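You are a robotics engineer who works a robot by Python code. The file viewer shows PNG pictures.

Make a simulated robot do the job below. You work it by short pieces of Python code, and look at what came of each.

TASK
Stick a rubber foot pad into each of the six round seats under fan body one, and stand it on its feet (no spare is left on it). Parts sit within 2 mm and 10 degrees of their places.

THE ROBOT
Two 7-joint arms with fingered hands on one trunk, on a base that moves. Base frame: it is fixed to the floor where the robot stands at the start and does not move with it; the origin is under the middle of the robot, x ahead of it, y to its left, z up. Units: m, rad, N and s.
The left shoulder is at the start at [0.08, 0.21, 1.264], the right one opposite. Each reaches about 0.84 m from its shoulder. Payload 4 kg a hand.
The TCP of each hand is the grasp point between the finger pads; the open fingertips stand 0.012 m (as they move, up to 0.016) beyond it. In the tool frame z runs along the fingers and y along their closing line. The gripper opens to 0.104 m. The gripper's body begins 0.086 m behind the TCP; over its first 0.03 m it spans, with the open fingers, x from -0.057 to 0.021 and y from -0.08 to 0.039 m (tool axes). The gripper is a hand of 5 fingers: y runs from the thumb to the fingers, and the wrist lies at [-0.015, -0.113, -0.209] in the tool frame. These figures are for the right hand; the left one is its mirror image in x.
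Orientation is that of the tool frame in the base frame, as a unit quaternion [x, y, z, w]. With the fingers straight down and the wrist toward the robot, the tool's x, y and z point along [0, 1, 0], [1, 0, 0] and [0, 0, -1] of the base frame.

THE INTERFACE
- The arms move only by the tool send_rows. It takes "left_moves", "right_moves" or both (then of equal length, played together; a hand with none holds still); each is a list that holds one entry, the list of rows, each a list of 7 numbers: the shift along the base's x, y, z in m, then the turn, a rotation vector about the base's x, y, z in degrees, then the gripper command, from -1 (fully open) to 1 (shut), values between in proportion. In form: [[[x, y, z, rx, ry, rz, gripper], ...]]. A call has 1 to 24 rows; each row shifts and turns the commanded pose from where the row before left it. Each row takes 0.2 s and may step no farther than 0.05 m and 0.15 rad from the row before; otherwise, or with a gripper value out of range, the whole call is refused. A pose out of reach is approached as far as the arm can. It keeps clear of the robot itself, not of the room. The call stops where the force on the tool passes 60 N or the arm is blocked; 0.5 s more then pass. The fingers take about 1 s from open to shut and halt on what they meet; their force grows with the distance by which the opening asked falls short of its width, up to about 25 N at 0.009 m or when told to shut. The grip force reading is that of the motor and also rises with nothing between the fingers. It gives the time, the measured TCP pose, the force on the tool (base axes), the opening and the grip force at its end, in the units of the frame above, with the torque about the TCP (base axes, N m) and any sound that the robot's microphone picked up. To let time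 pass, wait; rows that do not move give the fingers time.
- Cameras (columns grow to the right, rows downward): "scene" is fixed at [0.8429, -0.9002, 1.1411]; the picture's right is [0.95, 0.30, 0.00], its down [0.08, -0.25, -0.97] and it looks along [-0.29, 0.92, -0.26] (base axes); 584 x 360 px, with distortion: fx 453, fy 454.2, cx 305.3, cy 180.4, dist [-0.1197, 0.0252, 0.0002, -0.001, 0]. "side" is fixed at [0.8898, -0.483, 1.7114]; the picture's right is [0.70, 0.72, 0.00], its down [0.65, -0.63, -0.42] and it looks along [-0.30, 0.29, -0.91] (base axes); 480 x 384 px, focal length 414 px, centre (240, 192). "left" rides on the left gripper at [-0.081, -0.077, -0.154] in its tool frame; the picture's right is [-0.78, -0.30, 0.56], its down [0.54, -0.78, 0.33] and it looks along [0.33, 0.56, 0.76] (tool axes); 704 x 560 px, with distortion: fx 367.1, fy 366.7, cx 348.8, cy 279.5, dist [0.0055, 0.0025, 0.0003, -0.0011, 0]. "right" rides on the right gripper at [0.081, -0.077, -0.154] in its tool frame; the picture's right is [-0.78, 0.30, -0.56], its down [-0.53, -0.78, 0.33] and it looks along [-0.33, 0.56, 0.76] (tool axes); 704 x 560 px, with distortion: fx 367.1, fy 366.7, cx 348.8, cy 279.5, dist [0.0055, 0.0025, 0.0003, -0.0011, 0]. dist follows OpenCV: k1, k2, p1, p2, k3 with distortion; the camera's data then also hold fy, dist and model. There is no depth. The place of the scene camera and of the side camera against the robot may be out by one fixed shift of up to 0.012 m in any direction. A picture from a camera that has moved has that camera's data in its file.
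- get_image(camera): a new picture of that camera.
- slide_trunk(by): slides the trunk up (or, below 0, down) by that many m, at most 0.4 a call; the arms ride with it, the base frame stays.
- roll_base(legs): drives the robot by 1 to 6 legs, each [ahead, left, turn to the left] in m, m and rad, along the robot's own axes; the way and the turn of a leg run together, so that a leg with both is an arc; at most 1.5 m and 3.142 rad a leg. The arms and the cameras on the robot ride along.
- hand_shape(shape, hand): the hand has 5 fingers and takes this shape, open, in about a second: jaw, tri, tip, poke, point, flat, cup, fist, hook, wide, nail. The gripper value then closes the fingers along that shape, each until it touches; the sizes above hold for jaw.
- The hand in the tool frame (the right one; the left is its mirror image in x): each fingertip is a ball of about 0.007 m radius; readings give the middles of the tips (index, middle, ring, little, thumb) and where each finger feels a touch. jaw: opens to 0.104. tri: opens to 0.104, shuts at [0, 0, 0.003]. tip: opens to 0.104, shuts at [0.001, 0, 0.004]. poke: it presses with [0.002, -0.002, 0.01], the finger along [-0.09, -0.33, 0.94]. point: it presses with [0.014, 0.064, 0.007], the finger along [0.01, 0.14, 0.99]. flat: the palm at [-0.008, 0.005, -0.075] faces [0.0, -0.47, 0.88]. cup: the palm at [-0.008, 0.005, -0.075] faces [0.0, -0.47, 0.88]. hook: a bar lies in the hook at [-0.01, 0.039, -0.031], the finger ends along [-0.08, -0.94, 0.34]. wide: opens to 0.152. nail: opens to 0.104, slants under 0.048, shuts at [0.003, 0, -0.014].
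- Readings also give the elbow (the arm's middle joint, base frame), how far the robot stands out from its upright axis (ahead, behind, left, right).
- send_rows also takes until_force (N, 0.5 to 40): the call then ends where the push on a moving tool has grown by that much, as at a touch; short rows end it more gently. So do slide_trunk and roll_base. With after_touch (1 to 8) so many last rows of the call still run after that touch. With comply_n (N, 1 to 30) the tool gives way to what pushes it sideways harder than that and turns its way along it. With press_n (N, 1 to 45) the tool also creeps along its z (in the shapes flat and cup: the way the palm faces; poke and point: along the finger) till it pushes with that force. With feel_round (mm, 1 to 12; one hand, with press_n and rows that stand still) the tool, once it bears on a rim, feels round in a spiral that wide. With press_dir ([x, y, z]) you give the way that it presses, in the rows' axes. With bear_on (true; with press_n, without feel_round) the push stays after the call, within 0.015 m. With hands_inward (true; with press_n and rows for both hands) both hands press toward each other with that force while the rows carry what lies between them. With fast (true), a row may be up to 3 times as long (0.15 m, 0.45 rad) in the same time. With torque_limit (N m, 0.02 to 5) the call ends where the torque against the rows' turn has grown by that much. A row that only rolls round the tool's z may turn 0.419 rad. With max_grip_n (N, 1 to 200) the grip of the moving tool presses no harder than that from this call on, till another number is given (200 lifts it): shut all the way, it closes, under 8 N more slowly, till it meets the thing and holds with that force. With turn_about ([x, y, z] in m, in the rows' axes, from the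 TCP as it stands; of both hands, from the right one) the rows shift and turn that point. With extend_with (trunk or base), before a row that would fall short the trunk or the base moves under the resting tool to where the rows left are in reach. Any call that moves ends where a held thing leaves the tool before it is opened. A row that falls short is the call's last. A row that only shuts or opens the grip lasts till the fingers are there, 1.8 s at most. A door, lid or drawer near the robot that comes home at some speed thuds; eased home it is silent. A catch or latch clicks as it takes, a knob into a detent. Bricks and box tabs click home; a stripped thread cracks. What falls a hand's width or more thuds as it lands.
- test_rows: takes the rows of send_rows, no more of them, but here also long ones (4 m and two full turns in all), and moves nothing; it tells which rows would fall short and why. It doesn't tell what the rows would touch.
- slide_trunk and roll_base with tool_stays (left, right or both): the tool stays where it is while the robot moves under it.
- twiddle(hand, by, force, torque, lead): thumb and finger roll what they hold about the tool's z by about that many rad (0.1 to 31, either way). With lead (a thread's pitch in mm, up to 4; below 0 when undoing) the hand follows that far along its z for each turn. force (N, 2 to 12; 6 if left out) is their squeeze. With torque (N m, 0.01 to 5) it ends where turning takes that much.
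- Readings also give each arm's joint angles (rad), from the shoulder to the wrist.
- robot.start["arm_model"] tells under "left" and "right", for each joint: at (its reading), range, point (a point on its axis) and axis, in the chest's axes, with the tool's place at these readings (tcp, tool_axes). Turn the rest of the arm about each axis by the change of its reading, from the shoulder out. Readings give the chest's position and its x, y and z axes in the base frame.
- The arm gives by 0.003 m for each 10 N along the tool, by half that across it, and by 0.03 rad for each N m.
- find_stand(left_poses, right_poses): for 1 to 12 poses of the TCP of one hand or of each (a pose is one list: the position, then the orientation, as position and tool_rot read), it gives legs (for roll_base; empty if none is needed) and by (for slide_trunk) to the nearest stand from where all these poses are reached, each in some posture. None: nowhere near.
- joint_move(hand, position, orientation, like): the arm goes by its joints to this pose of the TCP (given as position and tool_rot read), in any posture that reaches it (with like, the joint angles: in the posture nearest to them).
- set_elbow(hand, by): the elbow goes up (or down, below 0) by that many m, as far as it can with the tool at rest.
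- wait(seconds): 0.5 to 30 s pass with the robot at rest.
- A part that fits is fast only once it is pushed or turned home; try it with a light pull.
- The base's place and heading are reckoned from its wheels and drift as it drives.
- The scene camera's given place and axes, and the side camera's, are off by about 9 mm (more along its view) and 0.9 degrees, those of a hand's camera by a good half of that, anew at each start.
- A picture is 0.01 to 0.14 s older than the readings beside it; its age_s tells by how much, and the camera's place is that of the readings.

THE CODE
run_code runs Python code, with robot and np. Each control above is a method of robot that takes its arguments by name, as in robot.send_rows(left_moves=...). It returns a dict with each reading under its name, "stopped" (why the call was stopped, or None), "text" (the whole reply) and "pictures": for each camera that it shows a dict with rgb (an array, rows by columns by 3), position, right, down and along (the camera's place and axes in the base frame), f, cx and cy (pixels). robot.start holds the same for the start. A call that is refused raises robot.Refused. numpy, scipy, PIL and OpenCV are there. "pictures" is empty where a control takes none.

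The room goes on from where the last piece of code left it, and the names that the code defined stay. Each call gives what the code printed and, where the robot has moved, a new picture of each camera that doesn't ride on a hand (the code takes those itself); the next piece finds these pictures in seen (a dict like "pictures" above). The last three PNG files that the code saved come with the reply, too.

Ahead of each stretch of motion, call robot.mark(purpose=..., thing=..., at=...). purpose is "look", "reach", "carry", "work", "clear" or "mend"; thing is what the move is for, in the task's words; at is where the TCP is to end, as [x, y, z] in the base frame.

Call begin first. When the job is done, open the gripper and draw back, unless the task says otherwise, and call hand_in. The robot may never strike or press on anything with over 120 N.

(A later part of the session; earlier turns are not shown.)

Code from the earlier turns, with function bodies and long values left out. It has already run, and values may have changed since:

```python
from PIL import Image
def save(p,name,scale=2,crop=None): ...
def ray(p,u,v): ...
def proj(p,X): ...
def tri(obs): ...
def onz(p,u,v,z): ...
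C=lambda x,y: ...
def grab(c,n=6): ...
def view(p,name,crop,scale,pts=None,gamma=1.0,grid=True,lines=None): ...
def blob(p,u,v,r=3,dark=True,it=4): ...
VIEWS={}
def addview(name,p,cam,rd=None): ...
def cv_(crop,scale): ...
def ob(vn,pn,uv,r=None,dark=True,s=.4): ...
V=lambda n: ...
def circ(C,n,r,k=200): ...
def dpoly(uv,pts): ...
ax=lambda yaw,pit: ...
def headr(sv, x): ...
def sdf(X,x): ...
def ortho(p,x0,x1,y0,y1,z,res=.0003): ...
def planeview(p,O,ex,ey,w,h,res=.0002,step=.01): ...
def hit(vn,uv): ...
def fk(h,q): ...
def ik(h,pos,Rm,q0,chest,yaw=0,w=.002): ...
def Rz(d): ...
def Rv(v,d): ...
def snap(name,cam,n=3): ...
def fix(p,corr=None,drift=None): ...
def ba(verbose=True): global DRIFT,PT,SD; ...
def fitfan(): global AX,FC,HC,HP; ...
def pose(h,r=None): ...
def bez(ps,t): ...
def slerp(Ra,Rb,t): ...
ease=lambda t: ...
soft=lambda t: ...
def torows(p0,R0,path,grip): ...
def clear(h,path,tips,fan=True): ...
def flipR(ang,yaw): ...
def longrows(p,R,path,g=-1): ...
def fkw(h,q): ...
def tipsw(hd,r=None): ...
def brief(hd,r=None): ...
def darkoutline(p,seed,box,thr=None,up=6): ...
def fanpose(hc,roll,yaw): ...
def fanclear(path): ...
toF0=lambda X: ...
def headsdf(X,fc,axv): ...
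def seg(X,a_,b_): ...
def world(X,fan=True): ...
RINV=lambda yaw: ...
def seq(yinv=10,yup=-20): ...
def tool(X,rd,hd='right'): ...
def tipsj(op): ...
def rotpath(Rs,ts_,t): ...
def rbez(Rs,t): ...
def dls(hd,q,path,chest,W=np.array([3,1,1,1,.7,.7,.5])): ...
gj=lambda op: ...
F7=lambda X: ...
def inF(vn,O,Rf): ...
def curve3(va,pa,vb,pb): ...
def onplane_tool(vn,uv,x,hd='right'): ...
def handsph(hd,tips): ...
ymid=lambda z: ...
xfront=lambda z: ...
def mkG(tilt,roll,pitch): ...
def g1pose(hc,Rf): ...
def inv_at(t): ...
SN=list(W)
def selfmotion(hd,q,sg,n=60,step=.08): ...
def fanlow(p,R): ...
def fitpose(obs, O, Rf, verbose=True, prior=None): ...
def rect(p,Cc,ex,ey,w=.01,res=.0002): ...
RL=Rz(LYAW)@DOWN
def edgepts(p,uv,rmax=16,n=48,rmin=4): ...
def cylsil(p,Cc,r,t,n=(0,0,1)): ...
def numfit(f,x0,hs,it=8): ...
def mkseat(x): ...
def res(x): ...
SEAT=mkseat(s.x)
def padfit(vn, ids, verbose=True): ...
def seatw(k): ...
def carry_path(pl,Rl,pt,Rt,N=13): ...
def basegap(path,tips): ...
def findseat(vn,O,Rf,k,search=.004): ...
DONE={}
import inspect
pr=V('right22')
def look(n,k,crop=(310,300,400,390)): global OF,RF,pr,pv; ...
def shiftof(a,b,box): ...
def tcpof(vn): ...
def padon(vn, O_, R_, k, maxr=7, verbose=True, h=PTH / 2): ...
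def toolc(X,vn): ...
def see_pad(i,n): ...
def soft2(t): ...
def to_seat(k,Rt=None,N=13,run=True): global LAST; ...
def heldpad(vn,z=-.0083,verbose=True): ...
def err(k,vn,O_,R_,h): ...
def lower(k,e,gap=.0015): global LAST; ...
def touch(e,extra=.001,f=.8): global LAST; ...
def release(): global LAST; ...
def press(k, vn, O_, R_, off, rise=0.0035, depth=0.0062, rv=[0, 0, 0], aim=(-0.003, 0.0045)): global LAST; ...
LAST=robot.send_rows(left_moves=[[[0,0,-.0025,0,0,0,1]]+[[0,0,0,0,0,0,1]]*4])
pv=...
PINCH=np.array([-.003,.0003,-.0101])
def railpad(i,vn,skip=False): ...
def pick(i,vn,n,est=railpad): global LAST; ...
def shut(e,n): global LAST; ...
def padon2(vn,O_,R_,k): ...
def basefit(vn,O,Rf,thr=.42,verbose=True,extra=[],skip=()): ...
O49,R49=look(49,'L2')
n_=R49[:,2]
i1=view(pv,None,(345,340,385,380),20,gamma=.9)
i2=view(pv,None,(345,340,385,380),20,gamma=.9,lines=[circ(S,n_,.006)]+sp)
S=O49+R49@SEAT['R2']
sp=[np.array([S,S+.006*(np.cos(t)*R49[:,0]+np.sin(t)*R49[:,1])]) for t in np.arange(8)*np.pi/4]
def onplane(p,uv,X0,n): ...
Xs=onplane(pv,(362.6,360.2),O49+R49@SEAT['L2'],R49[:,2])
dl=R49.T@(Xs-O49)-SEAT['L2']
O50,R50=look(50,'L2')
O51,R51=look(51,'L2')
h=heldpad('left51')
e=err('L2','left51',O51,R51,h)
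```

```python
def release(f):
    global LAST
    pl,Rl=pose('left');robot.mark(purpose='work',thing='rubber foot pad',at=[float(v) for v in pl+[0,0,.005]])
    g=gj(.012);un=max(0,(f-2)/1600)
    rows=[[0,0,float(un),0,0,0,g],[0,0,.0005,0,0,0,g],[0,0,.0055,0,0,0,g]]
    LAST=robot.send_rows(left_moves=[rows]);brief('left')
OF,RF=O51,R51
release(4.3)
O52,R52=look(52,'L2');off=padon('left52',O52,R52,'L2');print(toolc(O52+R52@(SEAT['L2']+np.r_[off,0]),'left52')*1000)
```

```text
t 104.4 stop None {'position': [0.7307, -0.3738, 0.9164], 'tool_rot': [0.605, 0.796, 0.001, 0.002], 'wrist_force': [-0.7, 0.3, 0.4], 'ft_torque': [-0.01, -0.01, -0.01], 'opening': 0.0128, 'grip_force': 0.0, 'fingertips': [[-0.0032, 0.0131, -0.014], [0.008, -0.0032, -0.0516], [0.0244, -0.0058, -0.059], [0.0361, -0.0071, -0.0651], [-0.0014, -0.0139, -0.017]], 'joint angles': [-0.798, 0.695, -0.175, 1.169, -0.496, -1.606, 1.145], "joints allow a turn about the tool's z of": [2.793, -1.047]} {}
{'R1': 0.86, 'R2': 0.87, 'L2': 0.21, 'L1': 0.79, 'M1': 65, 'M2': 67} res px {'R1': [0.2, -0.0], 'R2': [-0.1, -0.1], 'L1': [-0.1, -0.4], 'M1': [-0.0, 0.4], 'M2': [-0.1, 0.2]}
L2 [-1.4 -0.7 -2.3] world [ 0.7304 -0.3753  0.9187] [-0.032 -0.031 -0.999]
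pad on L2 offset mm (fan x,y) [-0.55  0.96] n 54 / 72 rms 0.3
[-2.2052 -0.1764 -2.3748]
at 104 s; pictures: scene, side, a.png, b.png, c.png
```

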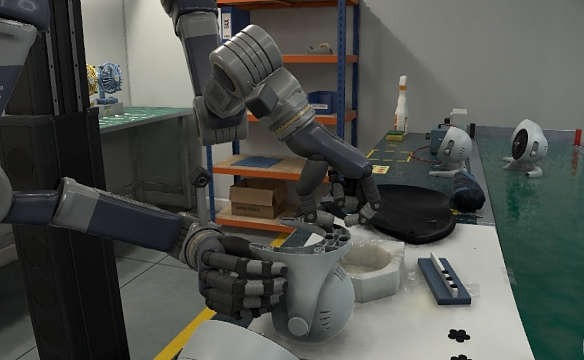

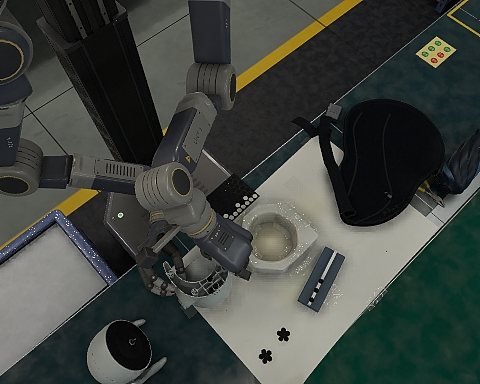

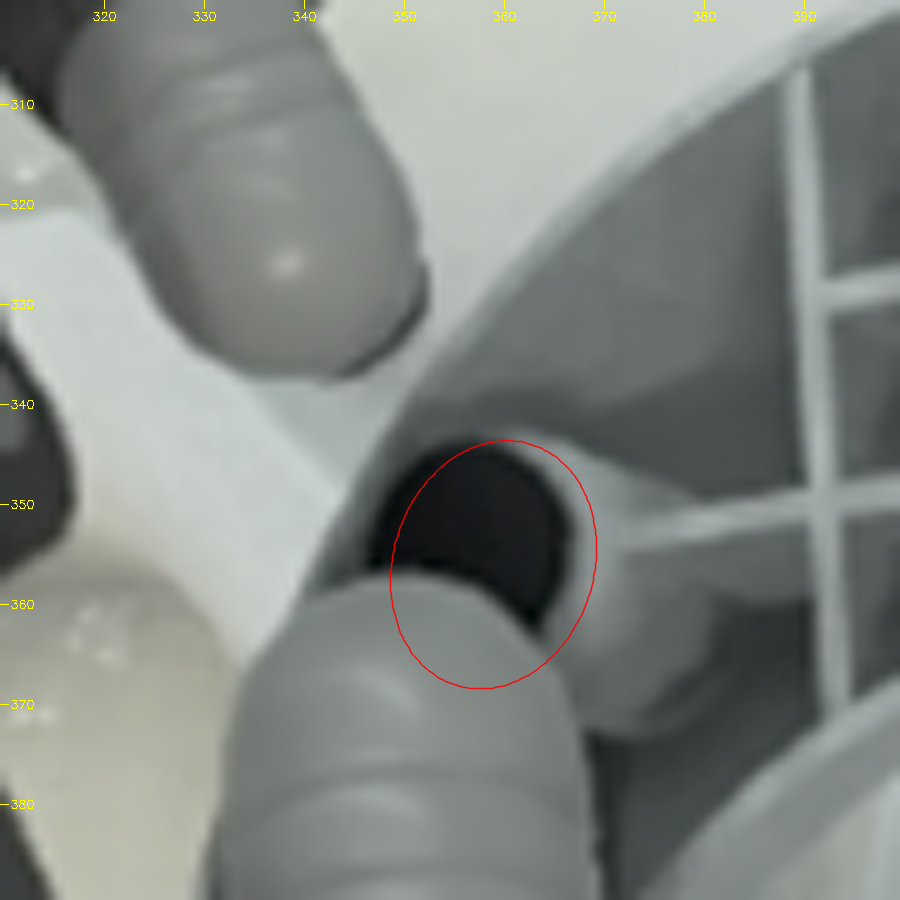

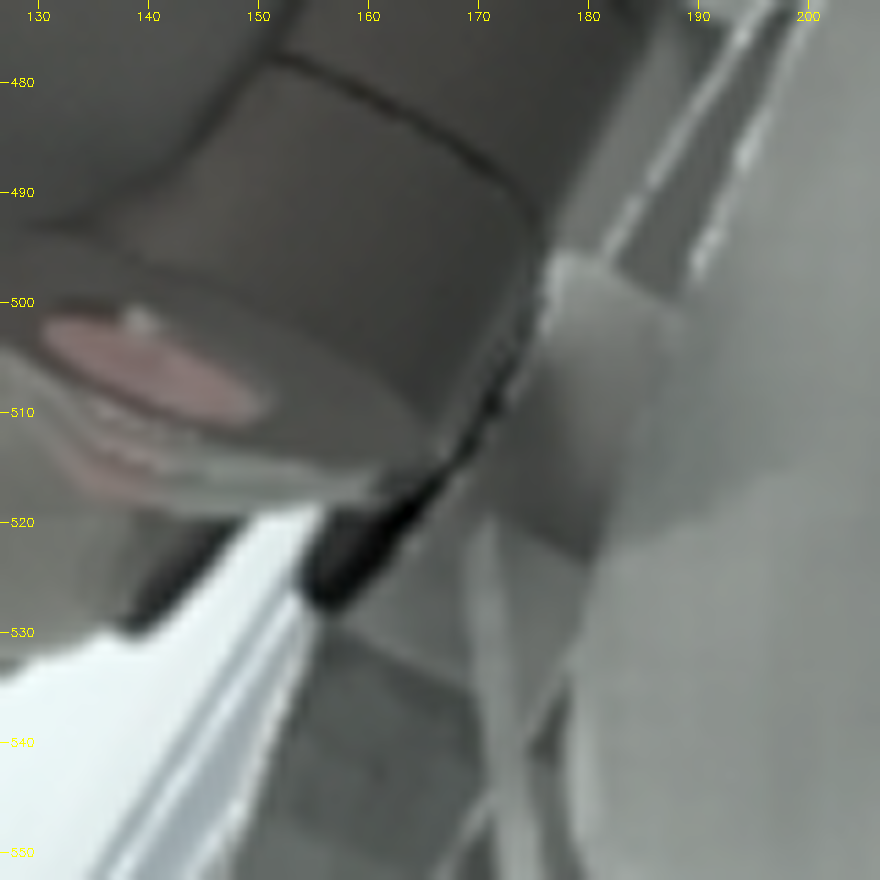

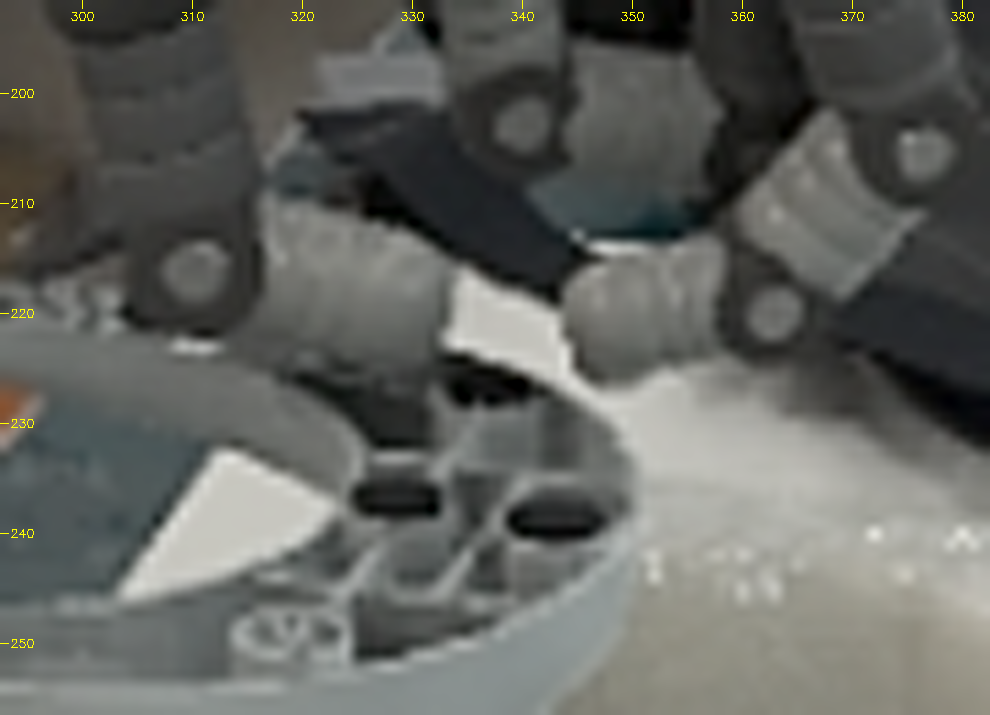

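```python
OF,RF=O52,R52;offL2=off
press('L2','left52',O52,R52,off,rise=0,depth=.008)
O53,R53=look(53,'L2')
```

```text
press move [-4.7 -0.4 -2.7]
t 106.3 stop None {'position': [0.7281, -0.3736, 0.9122], 'tool_rot': [0.605, 0.796, 0.001, 0.007], 'wrist_force': [1.5, 1.2, 10.1], 'mean force': [1.43, 0.9, 10.06], 'ft_torque': [-0.05, 0.02, 0.05], 'opening': 0.0007, 'grip_force': 3.4, 'fingertips': [[-0.0034, 0.0052, -0.015], [0.0094, -0.0037, -0.0518], [0.0256, -0.008, -0.0596], [0.0358, -0.0073, -0.0658], [-0.0026, -0.0074, -0.0168]], 'touch': [[-0.0051, 0.0022, -0.0101], None, None, None, [0.0003, -0.0013, -0.011]], 'joint angles': [-0.803, 0.682, -0.176, 1.173, -0.501, -1.597, 1.161], "joints allow a turn about the tool's z of": [2.793, -1.047]} {}
right [0.24, 0.15, 1.4] [-0.05, 0.08, -0.04] [0.006, 0.0104, 0.0028]
{'R1': 0.86, 'R2': 0.87, 'L2': 0.25, 'L1': 0.74, 'M1': 65, 'M2': 70} res px {'R1': [0.2, 0.0], 'R2': [-0.0, -0.2], 'L1': [-0.1, -0.4], 'M1': [-0.0, 0.5], 'M2': [-0.2, 0.2]}
L2 [-1.2  3.8 -5. ] world [ 0.732  -0.3737  0.9172] [-0.033 -0.038 -0.999]
at 106 s; pictures: scene, side, a.png, b.png, c.png
```

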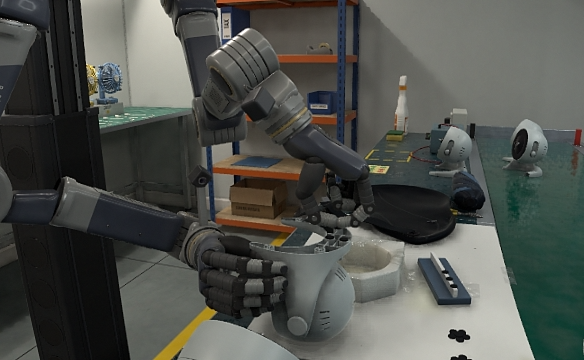

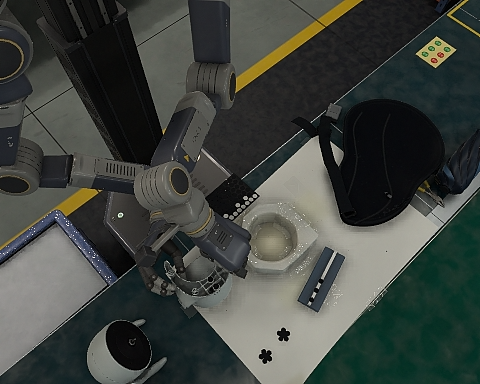

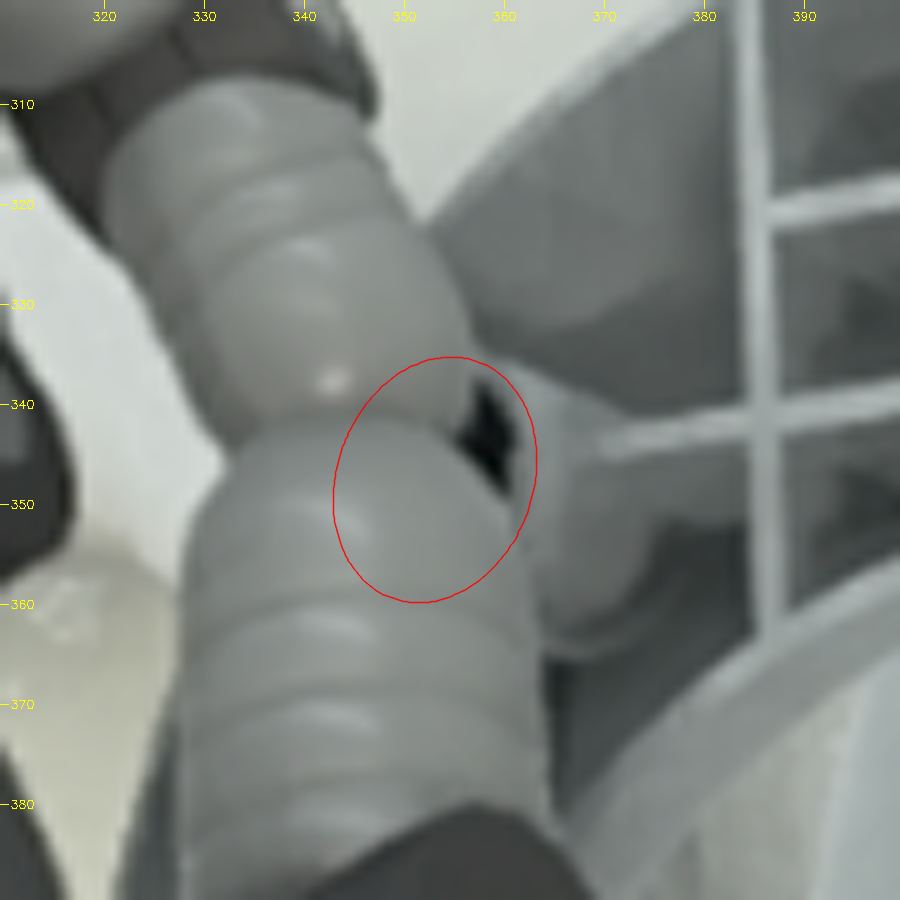

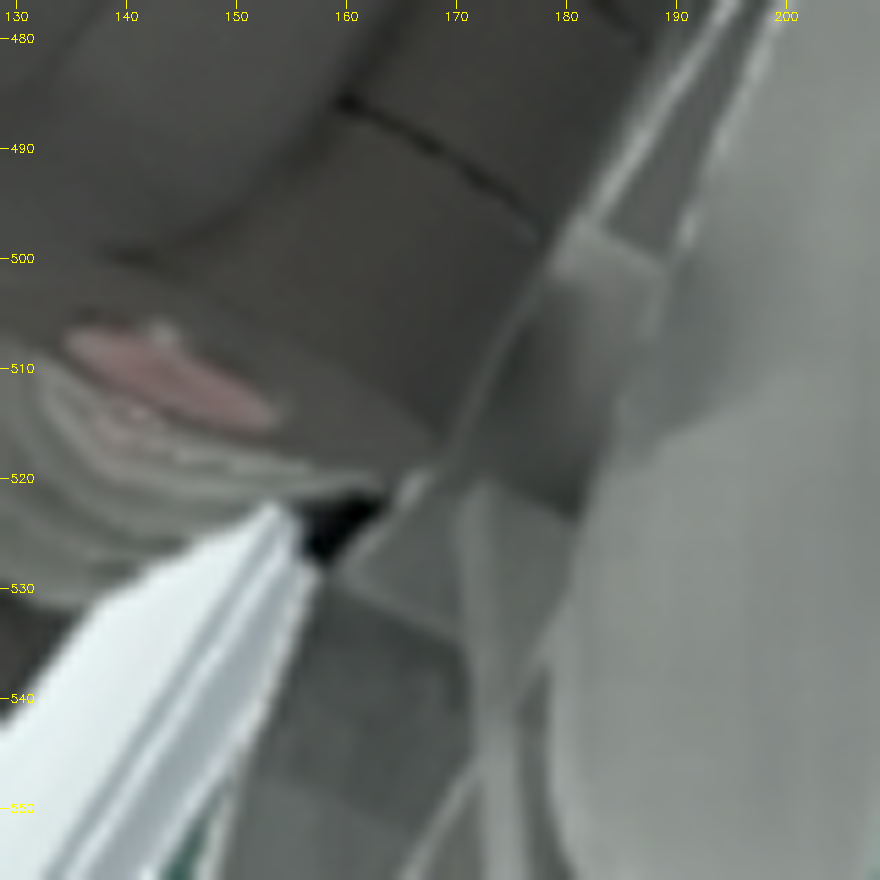

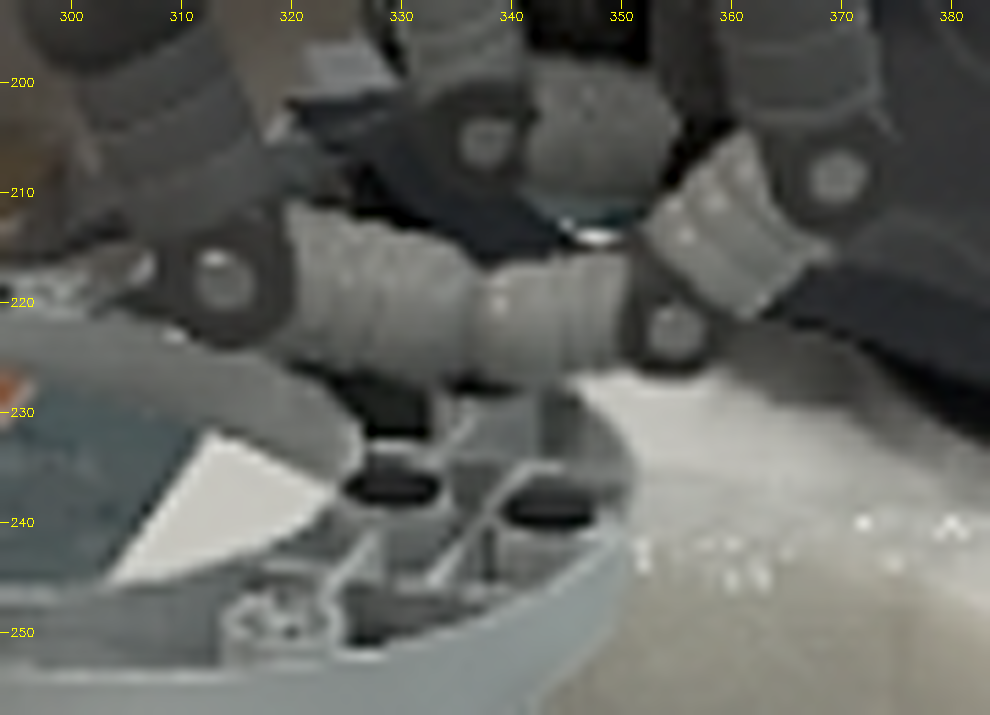

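```python
DONE['L2']=np.r_[offL2,0]
def to_pad(i,vn_free,dcmd,N=13):
    # commanded pose = pose in the last unloaded view + the rows since
    global LAST
    pl,Rl=pose('left',VIEWS[vn_free]['rd']);pl=pl+dcmd
    pre=[[0,0,.008,0,0,0,1]];pl=pl+[0,0,.008]
    pt=PT['p%d'%i]+[.002,-.0003,0]-RL@PINCH+[0,0,.012]
    path=[(bez([pl,pl+[0,0,.04],pl+[.02,.05,.05],pt+[-.005,-.01,.15],pt],soft2(t)),slerp(Rl,RL,ease(min(1,t*1.15)))) for t in np.arange(1,N+1)/N]
    rows=pre+torows(pl,Rl,path,[1,1]+[gj(.016)]*(N-2))+[[0,0,0,0,0,0,gj(.016)]]
    robot.mark(purpose='reach',thing='rubber foot pad',at=[float(v) for v in pt])
    LAST=robot.send_rows(left_moves=[rows]);brief('left')
OF,RF=O52,R52
to_pad(3,'left52',np.array([-.0047,-.0004,-.0107]))
snap('left54','left',5);print(railpad(3,'left54')*1000)
view(V('left54'),'c.png',(280,260,560,420),4,gamma=.8,pts=[PT['p%d'%i] for i in range(3,6)])
e0=railpad(3,'left54')
if np.all(np.abs(e0-PINCH-[0,0,.012])<.006):
    e=pick(3,'left54',55)
    if np.all(np.abs(e-PINCH)<.003): shut(e,56)
```

```text
t 109.5 stop None {'position': [0.8727, -0.2265, 0.8079], 'tool_rot': [0.605, 0.796, -0.001, 0.001], 'wrist_force': [0.0, 0.1, -0.9], 'ft_torque': [0.01, -0.03, 0.03], 'opening': 0.0166, 'grip_force': 0.0, 'fingertips': [[-0.0028, 0.0148, -0.0142], [0.0087, -0.0043, -0.047], [0.0248, -0.0067, -0.0563], [0.0367, -0.0078, -0.0626], [-0.0015, -0.0154, -0.0155]], 'joint angles': [-0.421, 0.688, -0.086, 0.812, -0.445, -1.052, 0.918], "joints allow a turn about the tool's z of": [1.571, -0.698]} {}
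[-3.6932  1.0488  3.1189]
move [  0.9  -0.5 -13.2]
pad in tool [-2.4 -0.6 -9.2]
t 111.7 stop None {'position': [0.8743, -0.2273, 0.7962], 'tool_rot': [0.605, 0.796, 0.0, 0.001], 'wrist_force': [-1.1, -0.6, 1.2], 'mean force': [-0.16, -0.24, 0.69], 'ft_torque': [-0.01, 0.01, -0.02], 'opening': 0.0053, 'grip_force': 3.4, 'fingertips': [[-0.0043, 0.0077, -0.0129], [0.0076, -0.0042, -0.05], [0.0233, -0.0062, -0.0584], [0.0361, -0.0081, -0.0641], [-0.0024, -0.0136, -0.0155]], 'touch': [[-0.0026, 0.003, -0.0105], None, None, None, [-0.0028, -0.0082, -0.0094]], 'joint angles': [-0.422, 0.698, -0.089, 0.754, -0.456, -1.012, 0.942], "joints allow a turn about the tool's z of": [1.571, -0.524]} {}
at 112 s; pictures: scene, side, c.png, a.png, b.png
```

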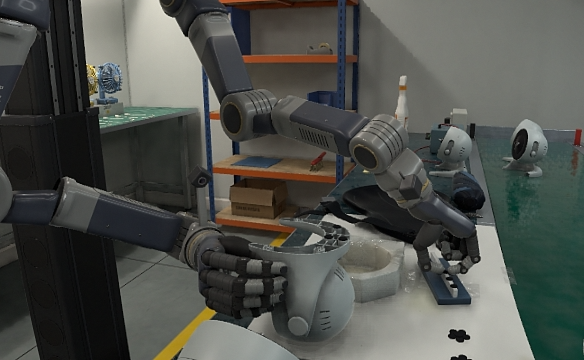

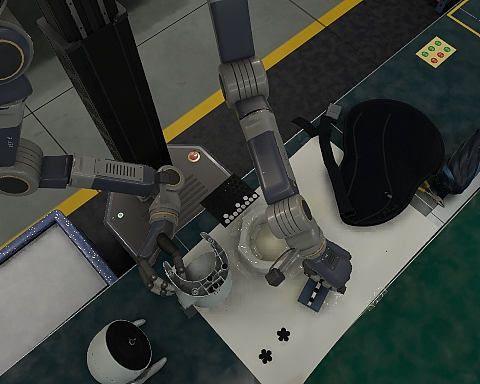

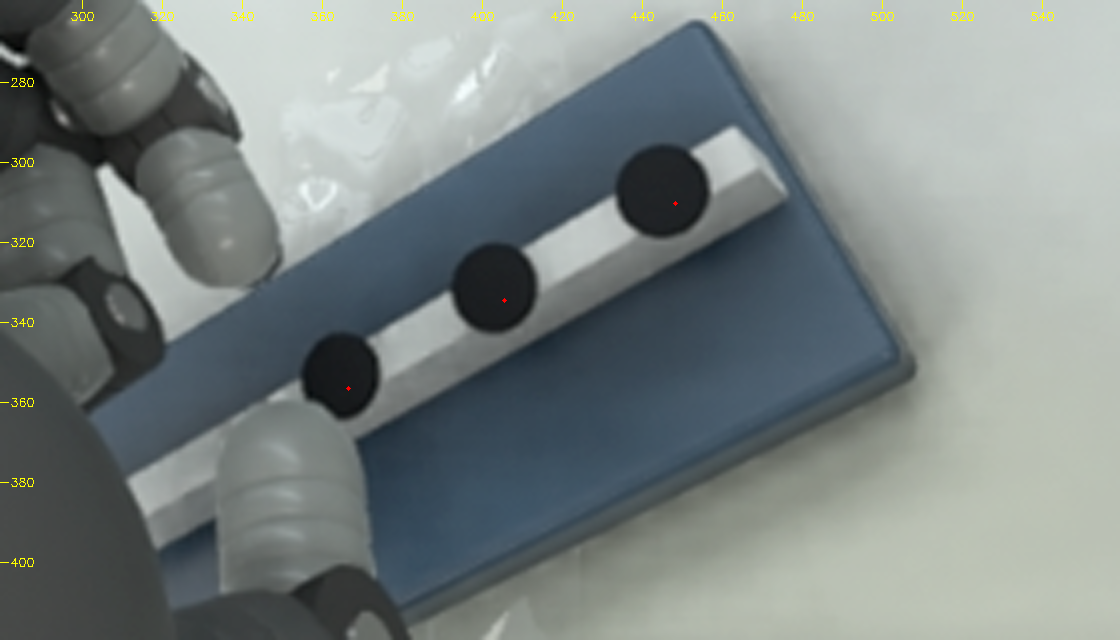

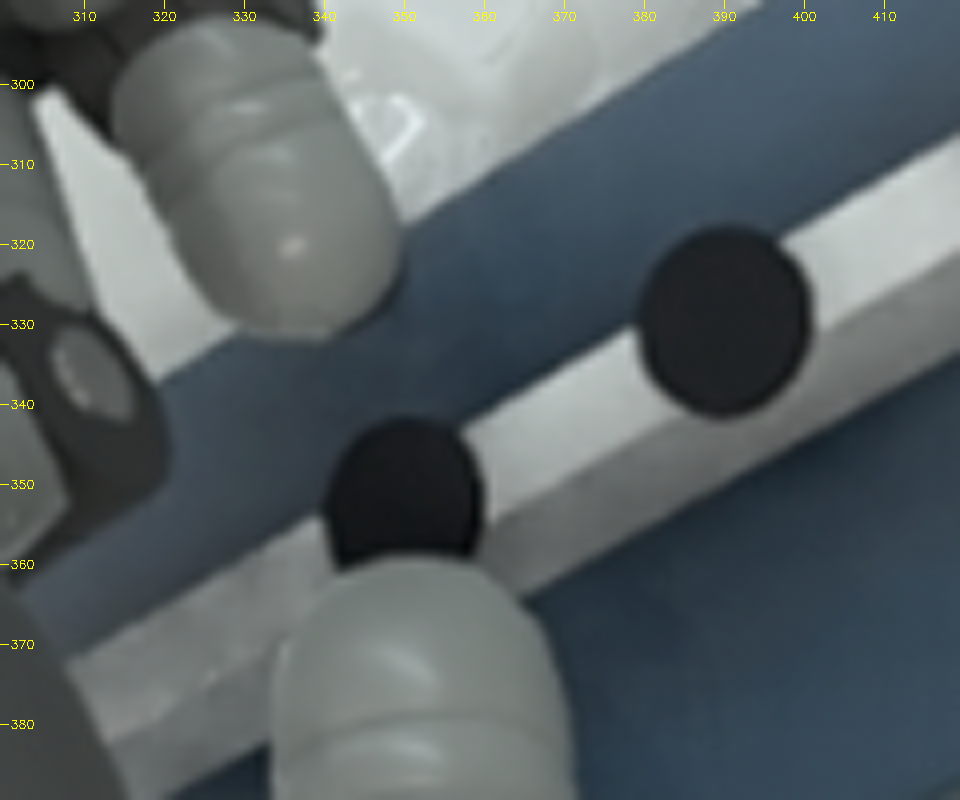

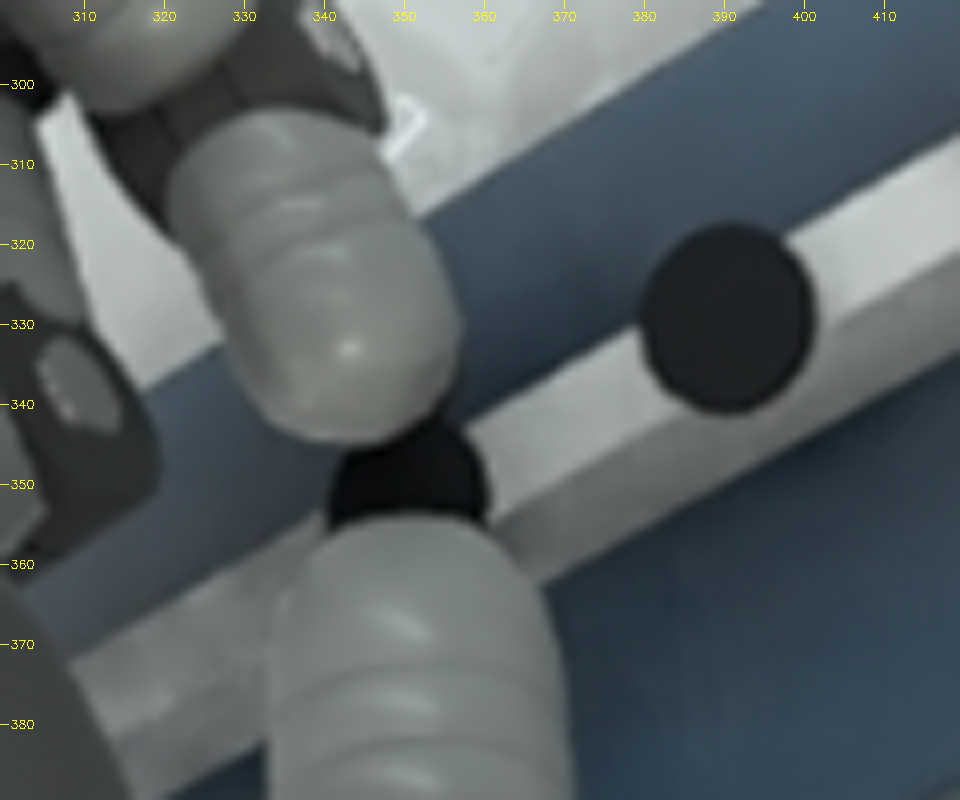

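```python
to_seat('L1',run=False)
pr_,Rr_=pose('right')
for k in ('L1','R2','R1'):
    pt=seatw(k)-RL@[-.003,0,-.007]
    try:
        A=handsph('left',pt,RL,np.array(LAST['left_fingertips']));B=handsph('right',pr_,Rr_,np.array(LAST['right_fingertips']))
        print(k,type(A),np.shape(A[0]) if isinstance(A,tuple) else np.shape(A))
    except Exception as ex: print(ex)
```

```text
every row is in reach
left fingertips at the last pose, as now bent (base frame): [[0.683, -0.358, 0.934], [0.668, -0.35, 0.971], [0.661, -0.335, 0.98], [0.657, -0.324, 0.985], [0.661, -0.363, 0.936]]
[[ 0.873 -0.229  0.828]
 [ 0.867 -0.233  0.853]
 [ 0.852 -0.24   0.883]
 [ 0.827 -0.253  0.91 ]
 [ 0.795 -0.27   0.932]
 [ 0.759 -0.29   0.945]
 [ 0.728 -0.31   0.951]
 [ 0.703 -0.327  0.951]
 [ 0.687 -0.341  0.946]
 [ 0.678 -0.35   0.938]
 [ 0.675 -0.355  0.931]
 [ 0.674 -0.356  0.925]
 [ 0.674 -0.356  0.922]]
handsph() takes 2 positional arguments but 4 were given
handsph() takes 2 positional arguments but 4 were given
handsph() takes 2 positional arguments but 4 were given
at 112 s; pictures: scene, side
```

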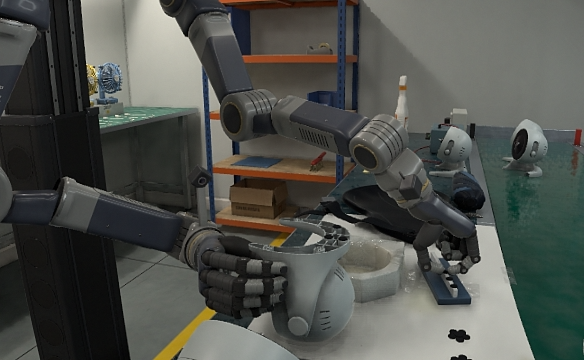

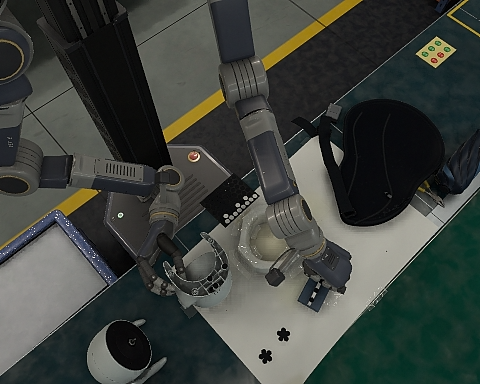

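```python
def handgap(pt,Rt):
    A=handsph('left',LAST['left_fingertips']);B=handsph('right',LAST['right_fingertips'])
    a_=pt+A[:,:3]@Rt.T;b_=pr_+B[:,:3]@Rr_.T
    D=np.linalg.norm(a_[:,None]-b_[None],axis=2)-A[:,3][:,None]-B[:,3][None];i,j=np.unravel_index(D.argmin(),D.shape)
    return D.min().round(4),A[i,:3].round(3),B[j,:3].round(3)
for k in ('L1','R2','R1'):print(k,handgap(seatw(k)-RL@[-.003,0,-.007],RL))
if handgap(seatw('L1')-RL@[-.003,0,-.007],RL)[0]>.025:
    to_seat('L1')
    O57,R57=look(57,'L1');h=heldpad('left57');e=err('L1','left57',O57,R57,h)
    view(pv,'c.png',(280,160,640,480),3,gamma=.8,pts=[O57+R57@SEAT[k] for k in SN])
```

```text
L1 (np.float64(0.055), array([ 0.015, -0.055, -0.13 ]), array([ 0.081, -0.077, -0.154]))
R2 (np.float64(0.027), array([-0.002, -0.014, -0.016]), array([ 0.   , -0.012,  0.002]))
R1 (np.float64(0.0162), array([-0.004,  0.008, -0.013]), array([ 0.006,  0.016, -0.01 ]))
t 115.3 stop None {'position': [0.6736, -0.3581, 0.9201], 'tool_rot': [0.605, 0.796, 0.0, 0.0], 'wrist_force': [0.4, 0.2, 0.8], 'ft_torque': [-0.01, 0.01, -0.01], 'opening': 0.0047, 'grip_force': 3.3, 'fingertips': [[-0.0047, 0.0065, -0.0131], [0.0083, -0.0042, -0.0526], [0.0248, -0.0062, -0.0602], [0.0352, -0.0068, -0.0658], [-0.003, -0.0126, -0.0145]], 'touch': [[-0.002, 0.0022, -0.009], None, None, None, [-0.0033, -0.0083, -0.0092]], 'joint angles': [-0.845, 0.569, -0.204, 1.393, -0.52, -1.737, 1.162], "joints allow a turn about the tool's z of": [3.665, -1.92]} {}
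{'R1': 0.87, 'R2': 0.88, 'L1': 0.34, 'M1': 65, 'M2': 68, 'L2': 54} res px {'R1': [-0.3, -0.1], 'R2': [0.5, -0.4], 'M1': [0.2, 0.5], 'M2': [0.2, 0.1], 'L2': [-0.6, 0.1]}
L1 [-1.1  0.2  3.5] world [ 0.6741 -0.3591  0.9166] [-0.013 -0.042 -0.999]
held pad [-2.58 -1.11] 38 / 52 0.27 px [351.5 354.1]
to go (tool) mm [0.87 0.37 9.58]
at 115 s; pictures: scene, side, a.png, b.png, c.png
```

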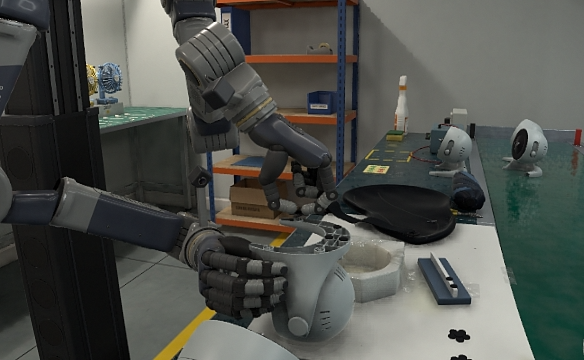

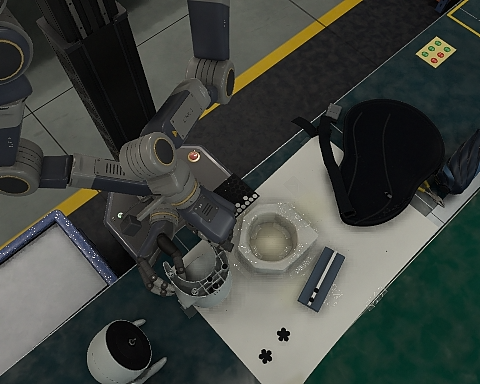

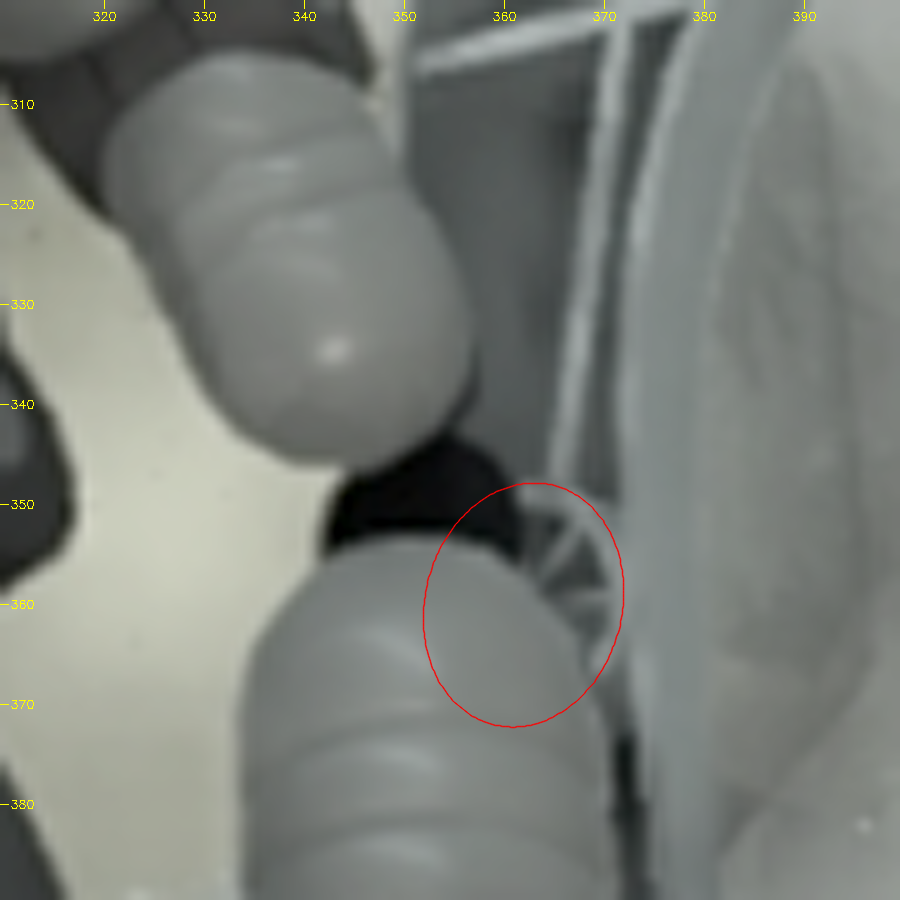

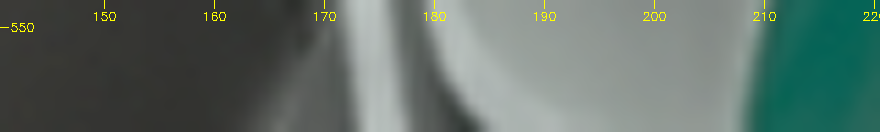

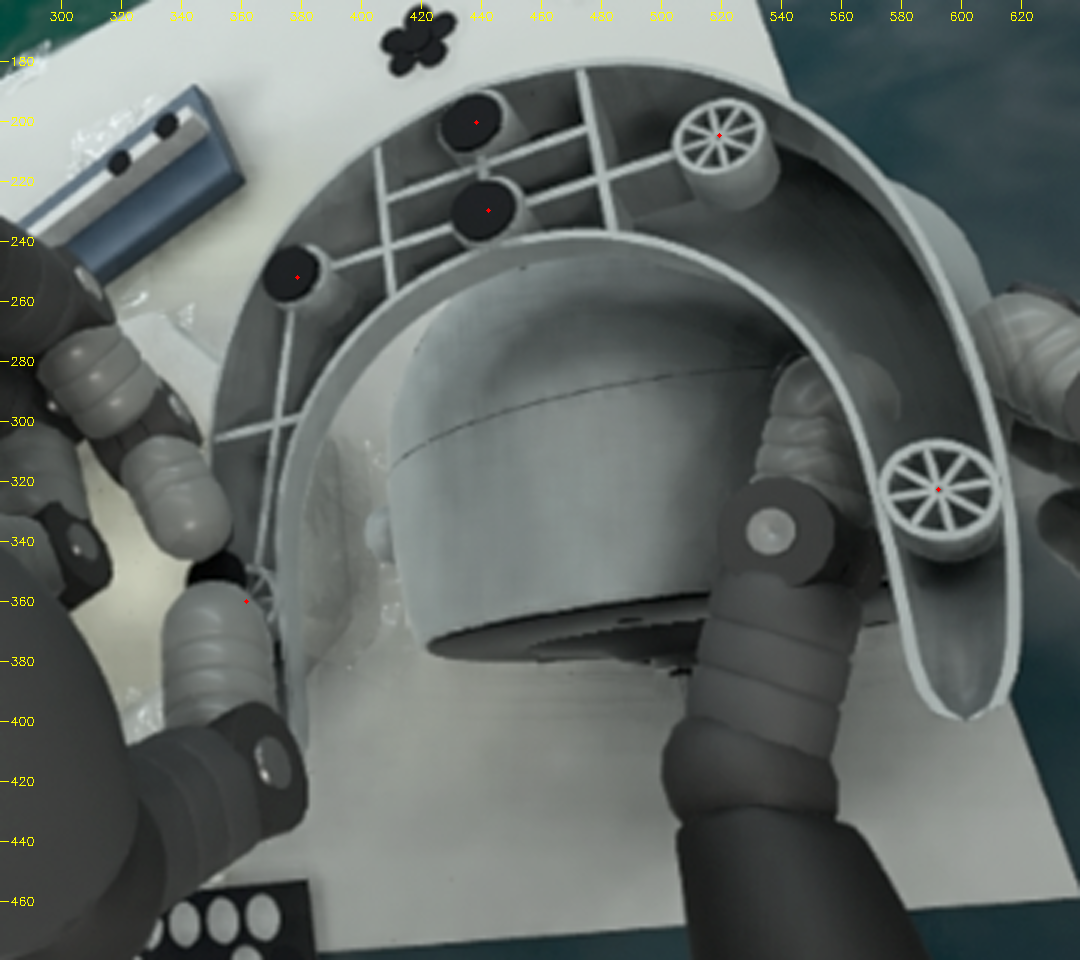

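```python
def look(n,k,crop=(310,300,400,390)):
    global pv,pr
    snap('left%s'%n,'left',5);snap('right%s'%n,'right',5);snap('scene%s'%n,'scene',3)
    pv=V('left%s'%n);pr=V('right%s'%n)
    O_,R_,use=basefit('left%s'%n,OF,RF)
    S=O_+R_@SEAT[k]
    print(k,(toolc(S,'left%s'%n)*1000).round(1),'world',S.round(4),R_[:,2].round(3))
    view(pv,'a.png',crop,10,gamma=.7,lines=[circ(S,R_[:,2],.0062)])
    u,v=proj(pr,S)[0].astype(int)
    if 45<u<660 and 45<v<520: view(pr,'b.png',(u-40,v-40,u+40,v+40),11,gamma=.7)
    u,v=proj(V('scene%s'%n),S)[0].astype(int);view(V('scene%s'%n),'c.png',(u-45,v-35,u+45,v+30),11,gamma=.7)
    return O_,R_
OF,RF=O57,R57
lower('L1',e)
O58,R58=look(58,'L1');h=heldpad('left58');e=err('L1','left58',O58,R58,h)
if np.hypot(e[0],e[1])<.002 and 0<e[2]<.004:
    OF,RF=O58,R58
    touch(e,extra=.001,f=.7)
    O59,R59=look(59,'L1');h=heldpad('left59');e=err('L1','left59',O59,R59,h)
```

```text
t 116.2 stop None {'position': [0.6744, -0.3565, 0.9123], 'tool_rot': [0.605, 0.796, 0.0, 0.0], 'wrist_force': [0.6, -0.4, 0.0], 'ft_torque': [0.02, -0.05, 0.01], 'opening': 0.0047, 'grip_force': 3.0, 'fingertips': [[-0.0047, 0.0065, -0.0131], [0.0083, -0.0042, -0.0526], [0.0248, -0.0062, -0.0602], [0.0352, -0.0068, -0.0658], [-0.003, -0.0126, -0.0145]], 'touch': [[-0.0015, 0.0021, -0.009], None, None, None, [-0.0032, -0.0078, -0.0091]], 'joint angles': [-0.843, 0.552, -0.204, 1.388, -0.522, -1.717, 1.175], "joints allow a turn about the tool's z of": [3.665, -1.745]} {}
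{'R1': 0.86, 'R2': 0.89, 'L1': 0.2, 'M1': 62, 'M2': 64, 'L2': 66} res px {'R1': [-0.3, -0.1], 'R2': [0.4, -0.3], 'M1': [0.3, 0.5], 'M2': [-0.1, -0.0], 'L2': [-0.3, 0.1]}
L1 [-2.7 -0.9 -4.1] world [ 0.6742 -0.3574  0.9178] [ 0.007 -0.035 -0.999]
held pad [-2.87 -2.01] 28 / 52 0.22 px [352.6 355.6]
to go (tool) mm [-0.39  1.58  2.53]
t 117.1 stop None {'position': [0.6763, -0.3566, 0.9109], 'tool_rot': [0.605, 0.796, 0.0, 0.002], 'wrist_force': [-0.1, 1.6, 4.4], 'mean force': [-0.66, 0.53, 4.64], 'ft_torque': [-0.03, -0.04, -0.01], 'opening': 0.0051, 'grip_force': 2.8, 'fingertips': [[-0.0038, 0.0073, -0.0137], [0.0083, -0.0042, -0.0526], [0.0248, -0.0062, -0.0602], [0.0352, -0.0068, -0.0658], [-0.0033, -0.0136, -0.0153]], 'touch': [[-0.004, 0.0059, -0.0081], None, None, None, [-0.0028, -0.0085, -0.0092]], 'joint angles': [-0.84, 0.552, -0.204, 1.381, -0.522, -1.707, 1.176], "joints allow a turn about the tool's z of": [3.665, -1.745]} {}
{'R1': 0.86, 'R2': 0.89, 'L1': 0.05, 'M1': 56, 'M2': 65, 'L2': 69} res px {'R1': [-0.2, -0.1], 'R2': [0.4, -0.3], 'M1': [0.1, 0.5], 'M2': [-0.1, -0.1], 'L2': [-0.3, -0.0]}
L1 [-1.1 -2.2 -5.5] world [ 0.6748 -0.3576  0.9162] [ 0.006 -0.039 -0.999]
held pad [-2.87 -1.95] 37 / 51 0.46 px [352.6 355.4]
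to go (tool) mm [1.14 0.22 1.13]
at 117 s; pictures: scene, side, a.png, c.png
```

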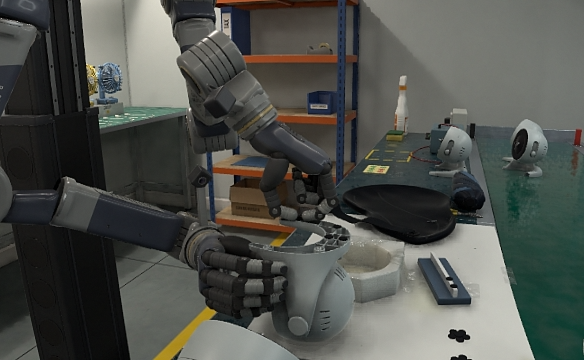

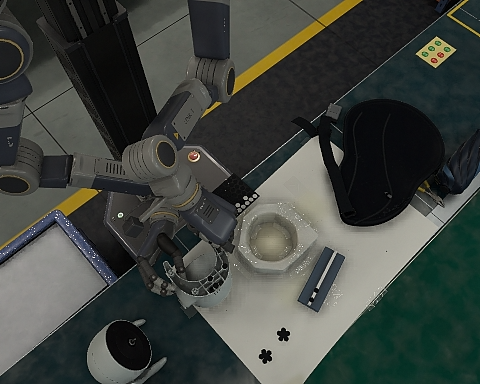

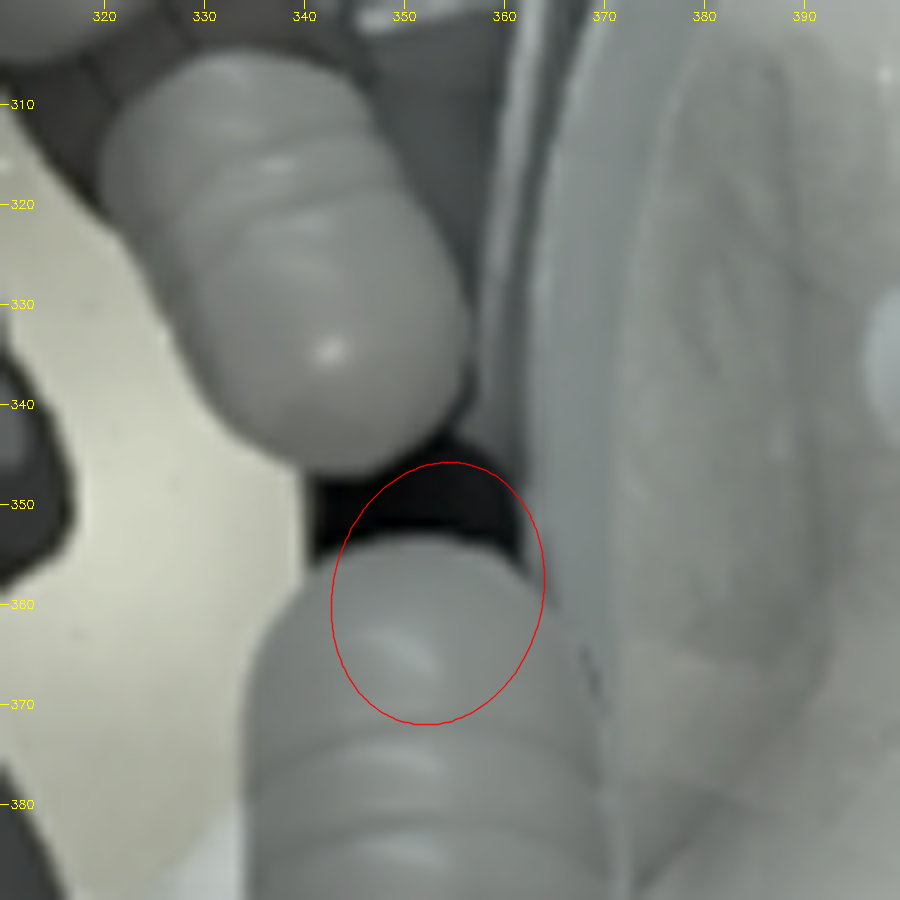

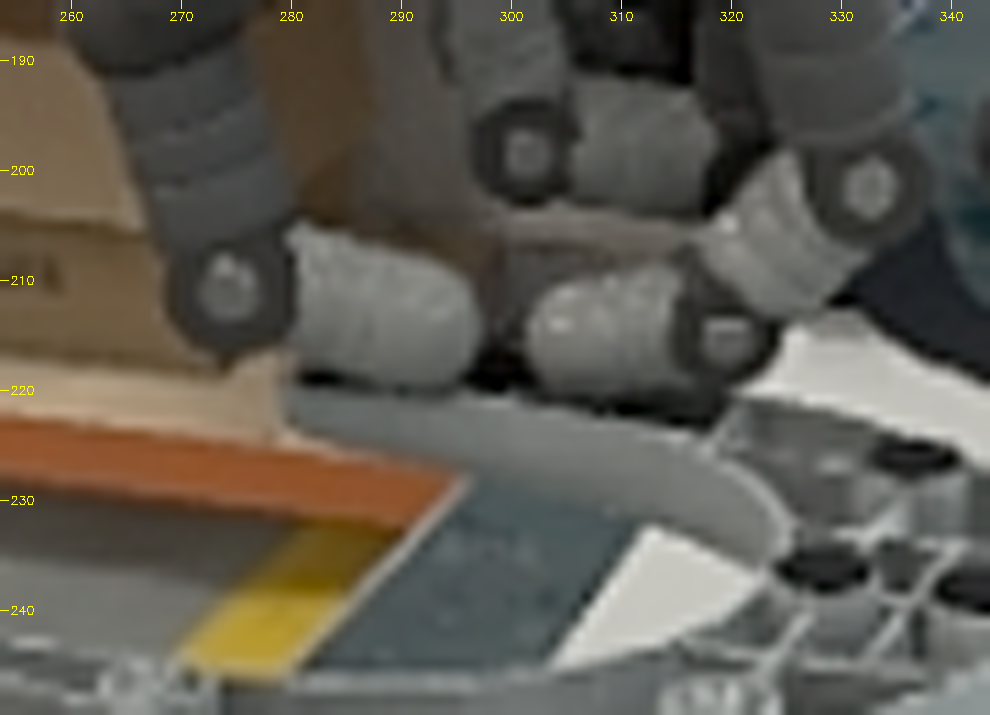

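```python
OF,RF=O59,R59
pl,Rl=pose('left');d=Rl@np.array([.0004,-.0018,0])
robot.mark(purpose='mend',thing='rubber foot pad',at=[float(v) for v in pl+d])
rows=[[0,0,.0038,0,0,0,1],[*map(float,d),0,0,0,1],[0,0,0,0,0,0,1],[0,0,-.0032,0,0,0,1],[0,0,0,0,0,0,1],[0,0,0,0,0,0,1]]
LAST=robot.send_rows(left_moves=[rows]);brief('left')
O60,R60=look(60,'L1');h=heldpad('left60');print('seat px',proj(pv,O60+R60@SEAT['L1']))
```

```text
t 118.4 stop None {'position': [0.6747, -0.3569, 0.9118], 'tool_rot': [0.605, 0.796, 0.0, 0.001], 'wrist_force': [-0.2, 0.2, 3.0], 'mean force': [-0.02, 0.94, 3.1], 'ft_torque': [-0.03, -0.03, -0.01], 'opening': 0.0051, 'grip_force': 3.4, 'fingertips': [[-0.0038, 0.0073, -0.0137], [0.0083, -0.0042, -0.0526], [0.0248, -0.0062, -0.0602], [0.0352, -0.0068, -0.0658], [-0.0033, -0.0136, -0.0153]], 'touch': [[-0.0045, 0.0049, -0.0081], None, None, None, [-0.0037, -0.0088, -0.0087]], 'joint angles': [-0.845, 0.548, -0.206, 1.388, -0.524, -1.714, 1.18], "joints allow a turn about the tool's z of": [3.665, -1.745]} {}
{'R1': 0.86, 'R2': 0.9, 'L1': 0.2, 'M1': 63, 'M2': 65, 'L2': 66} res px {'R1': [-0.2, -0.1], 'R2': [0.4, -0.2], 'M1': [0.1, 0.5], 'M2': [-0.2, -0.1], 'L2': [-0.1, 0.0]}
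L1 [-1.9  0.  -5.3] world [ 0.6735 -0.3581  0.9171] [ 0.016 -0.033 -0.999]
held pad [-2.87 -2.05] 28 / 49 0.33 px [352.6 355.6]
seat px [[353.1355 353.8179]]
at 118 s; pictures: scene, side, a.png, c.png
```

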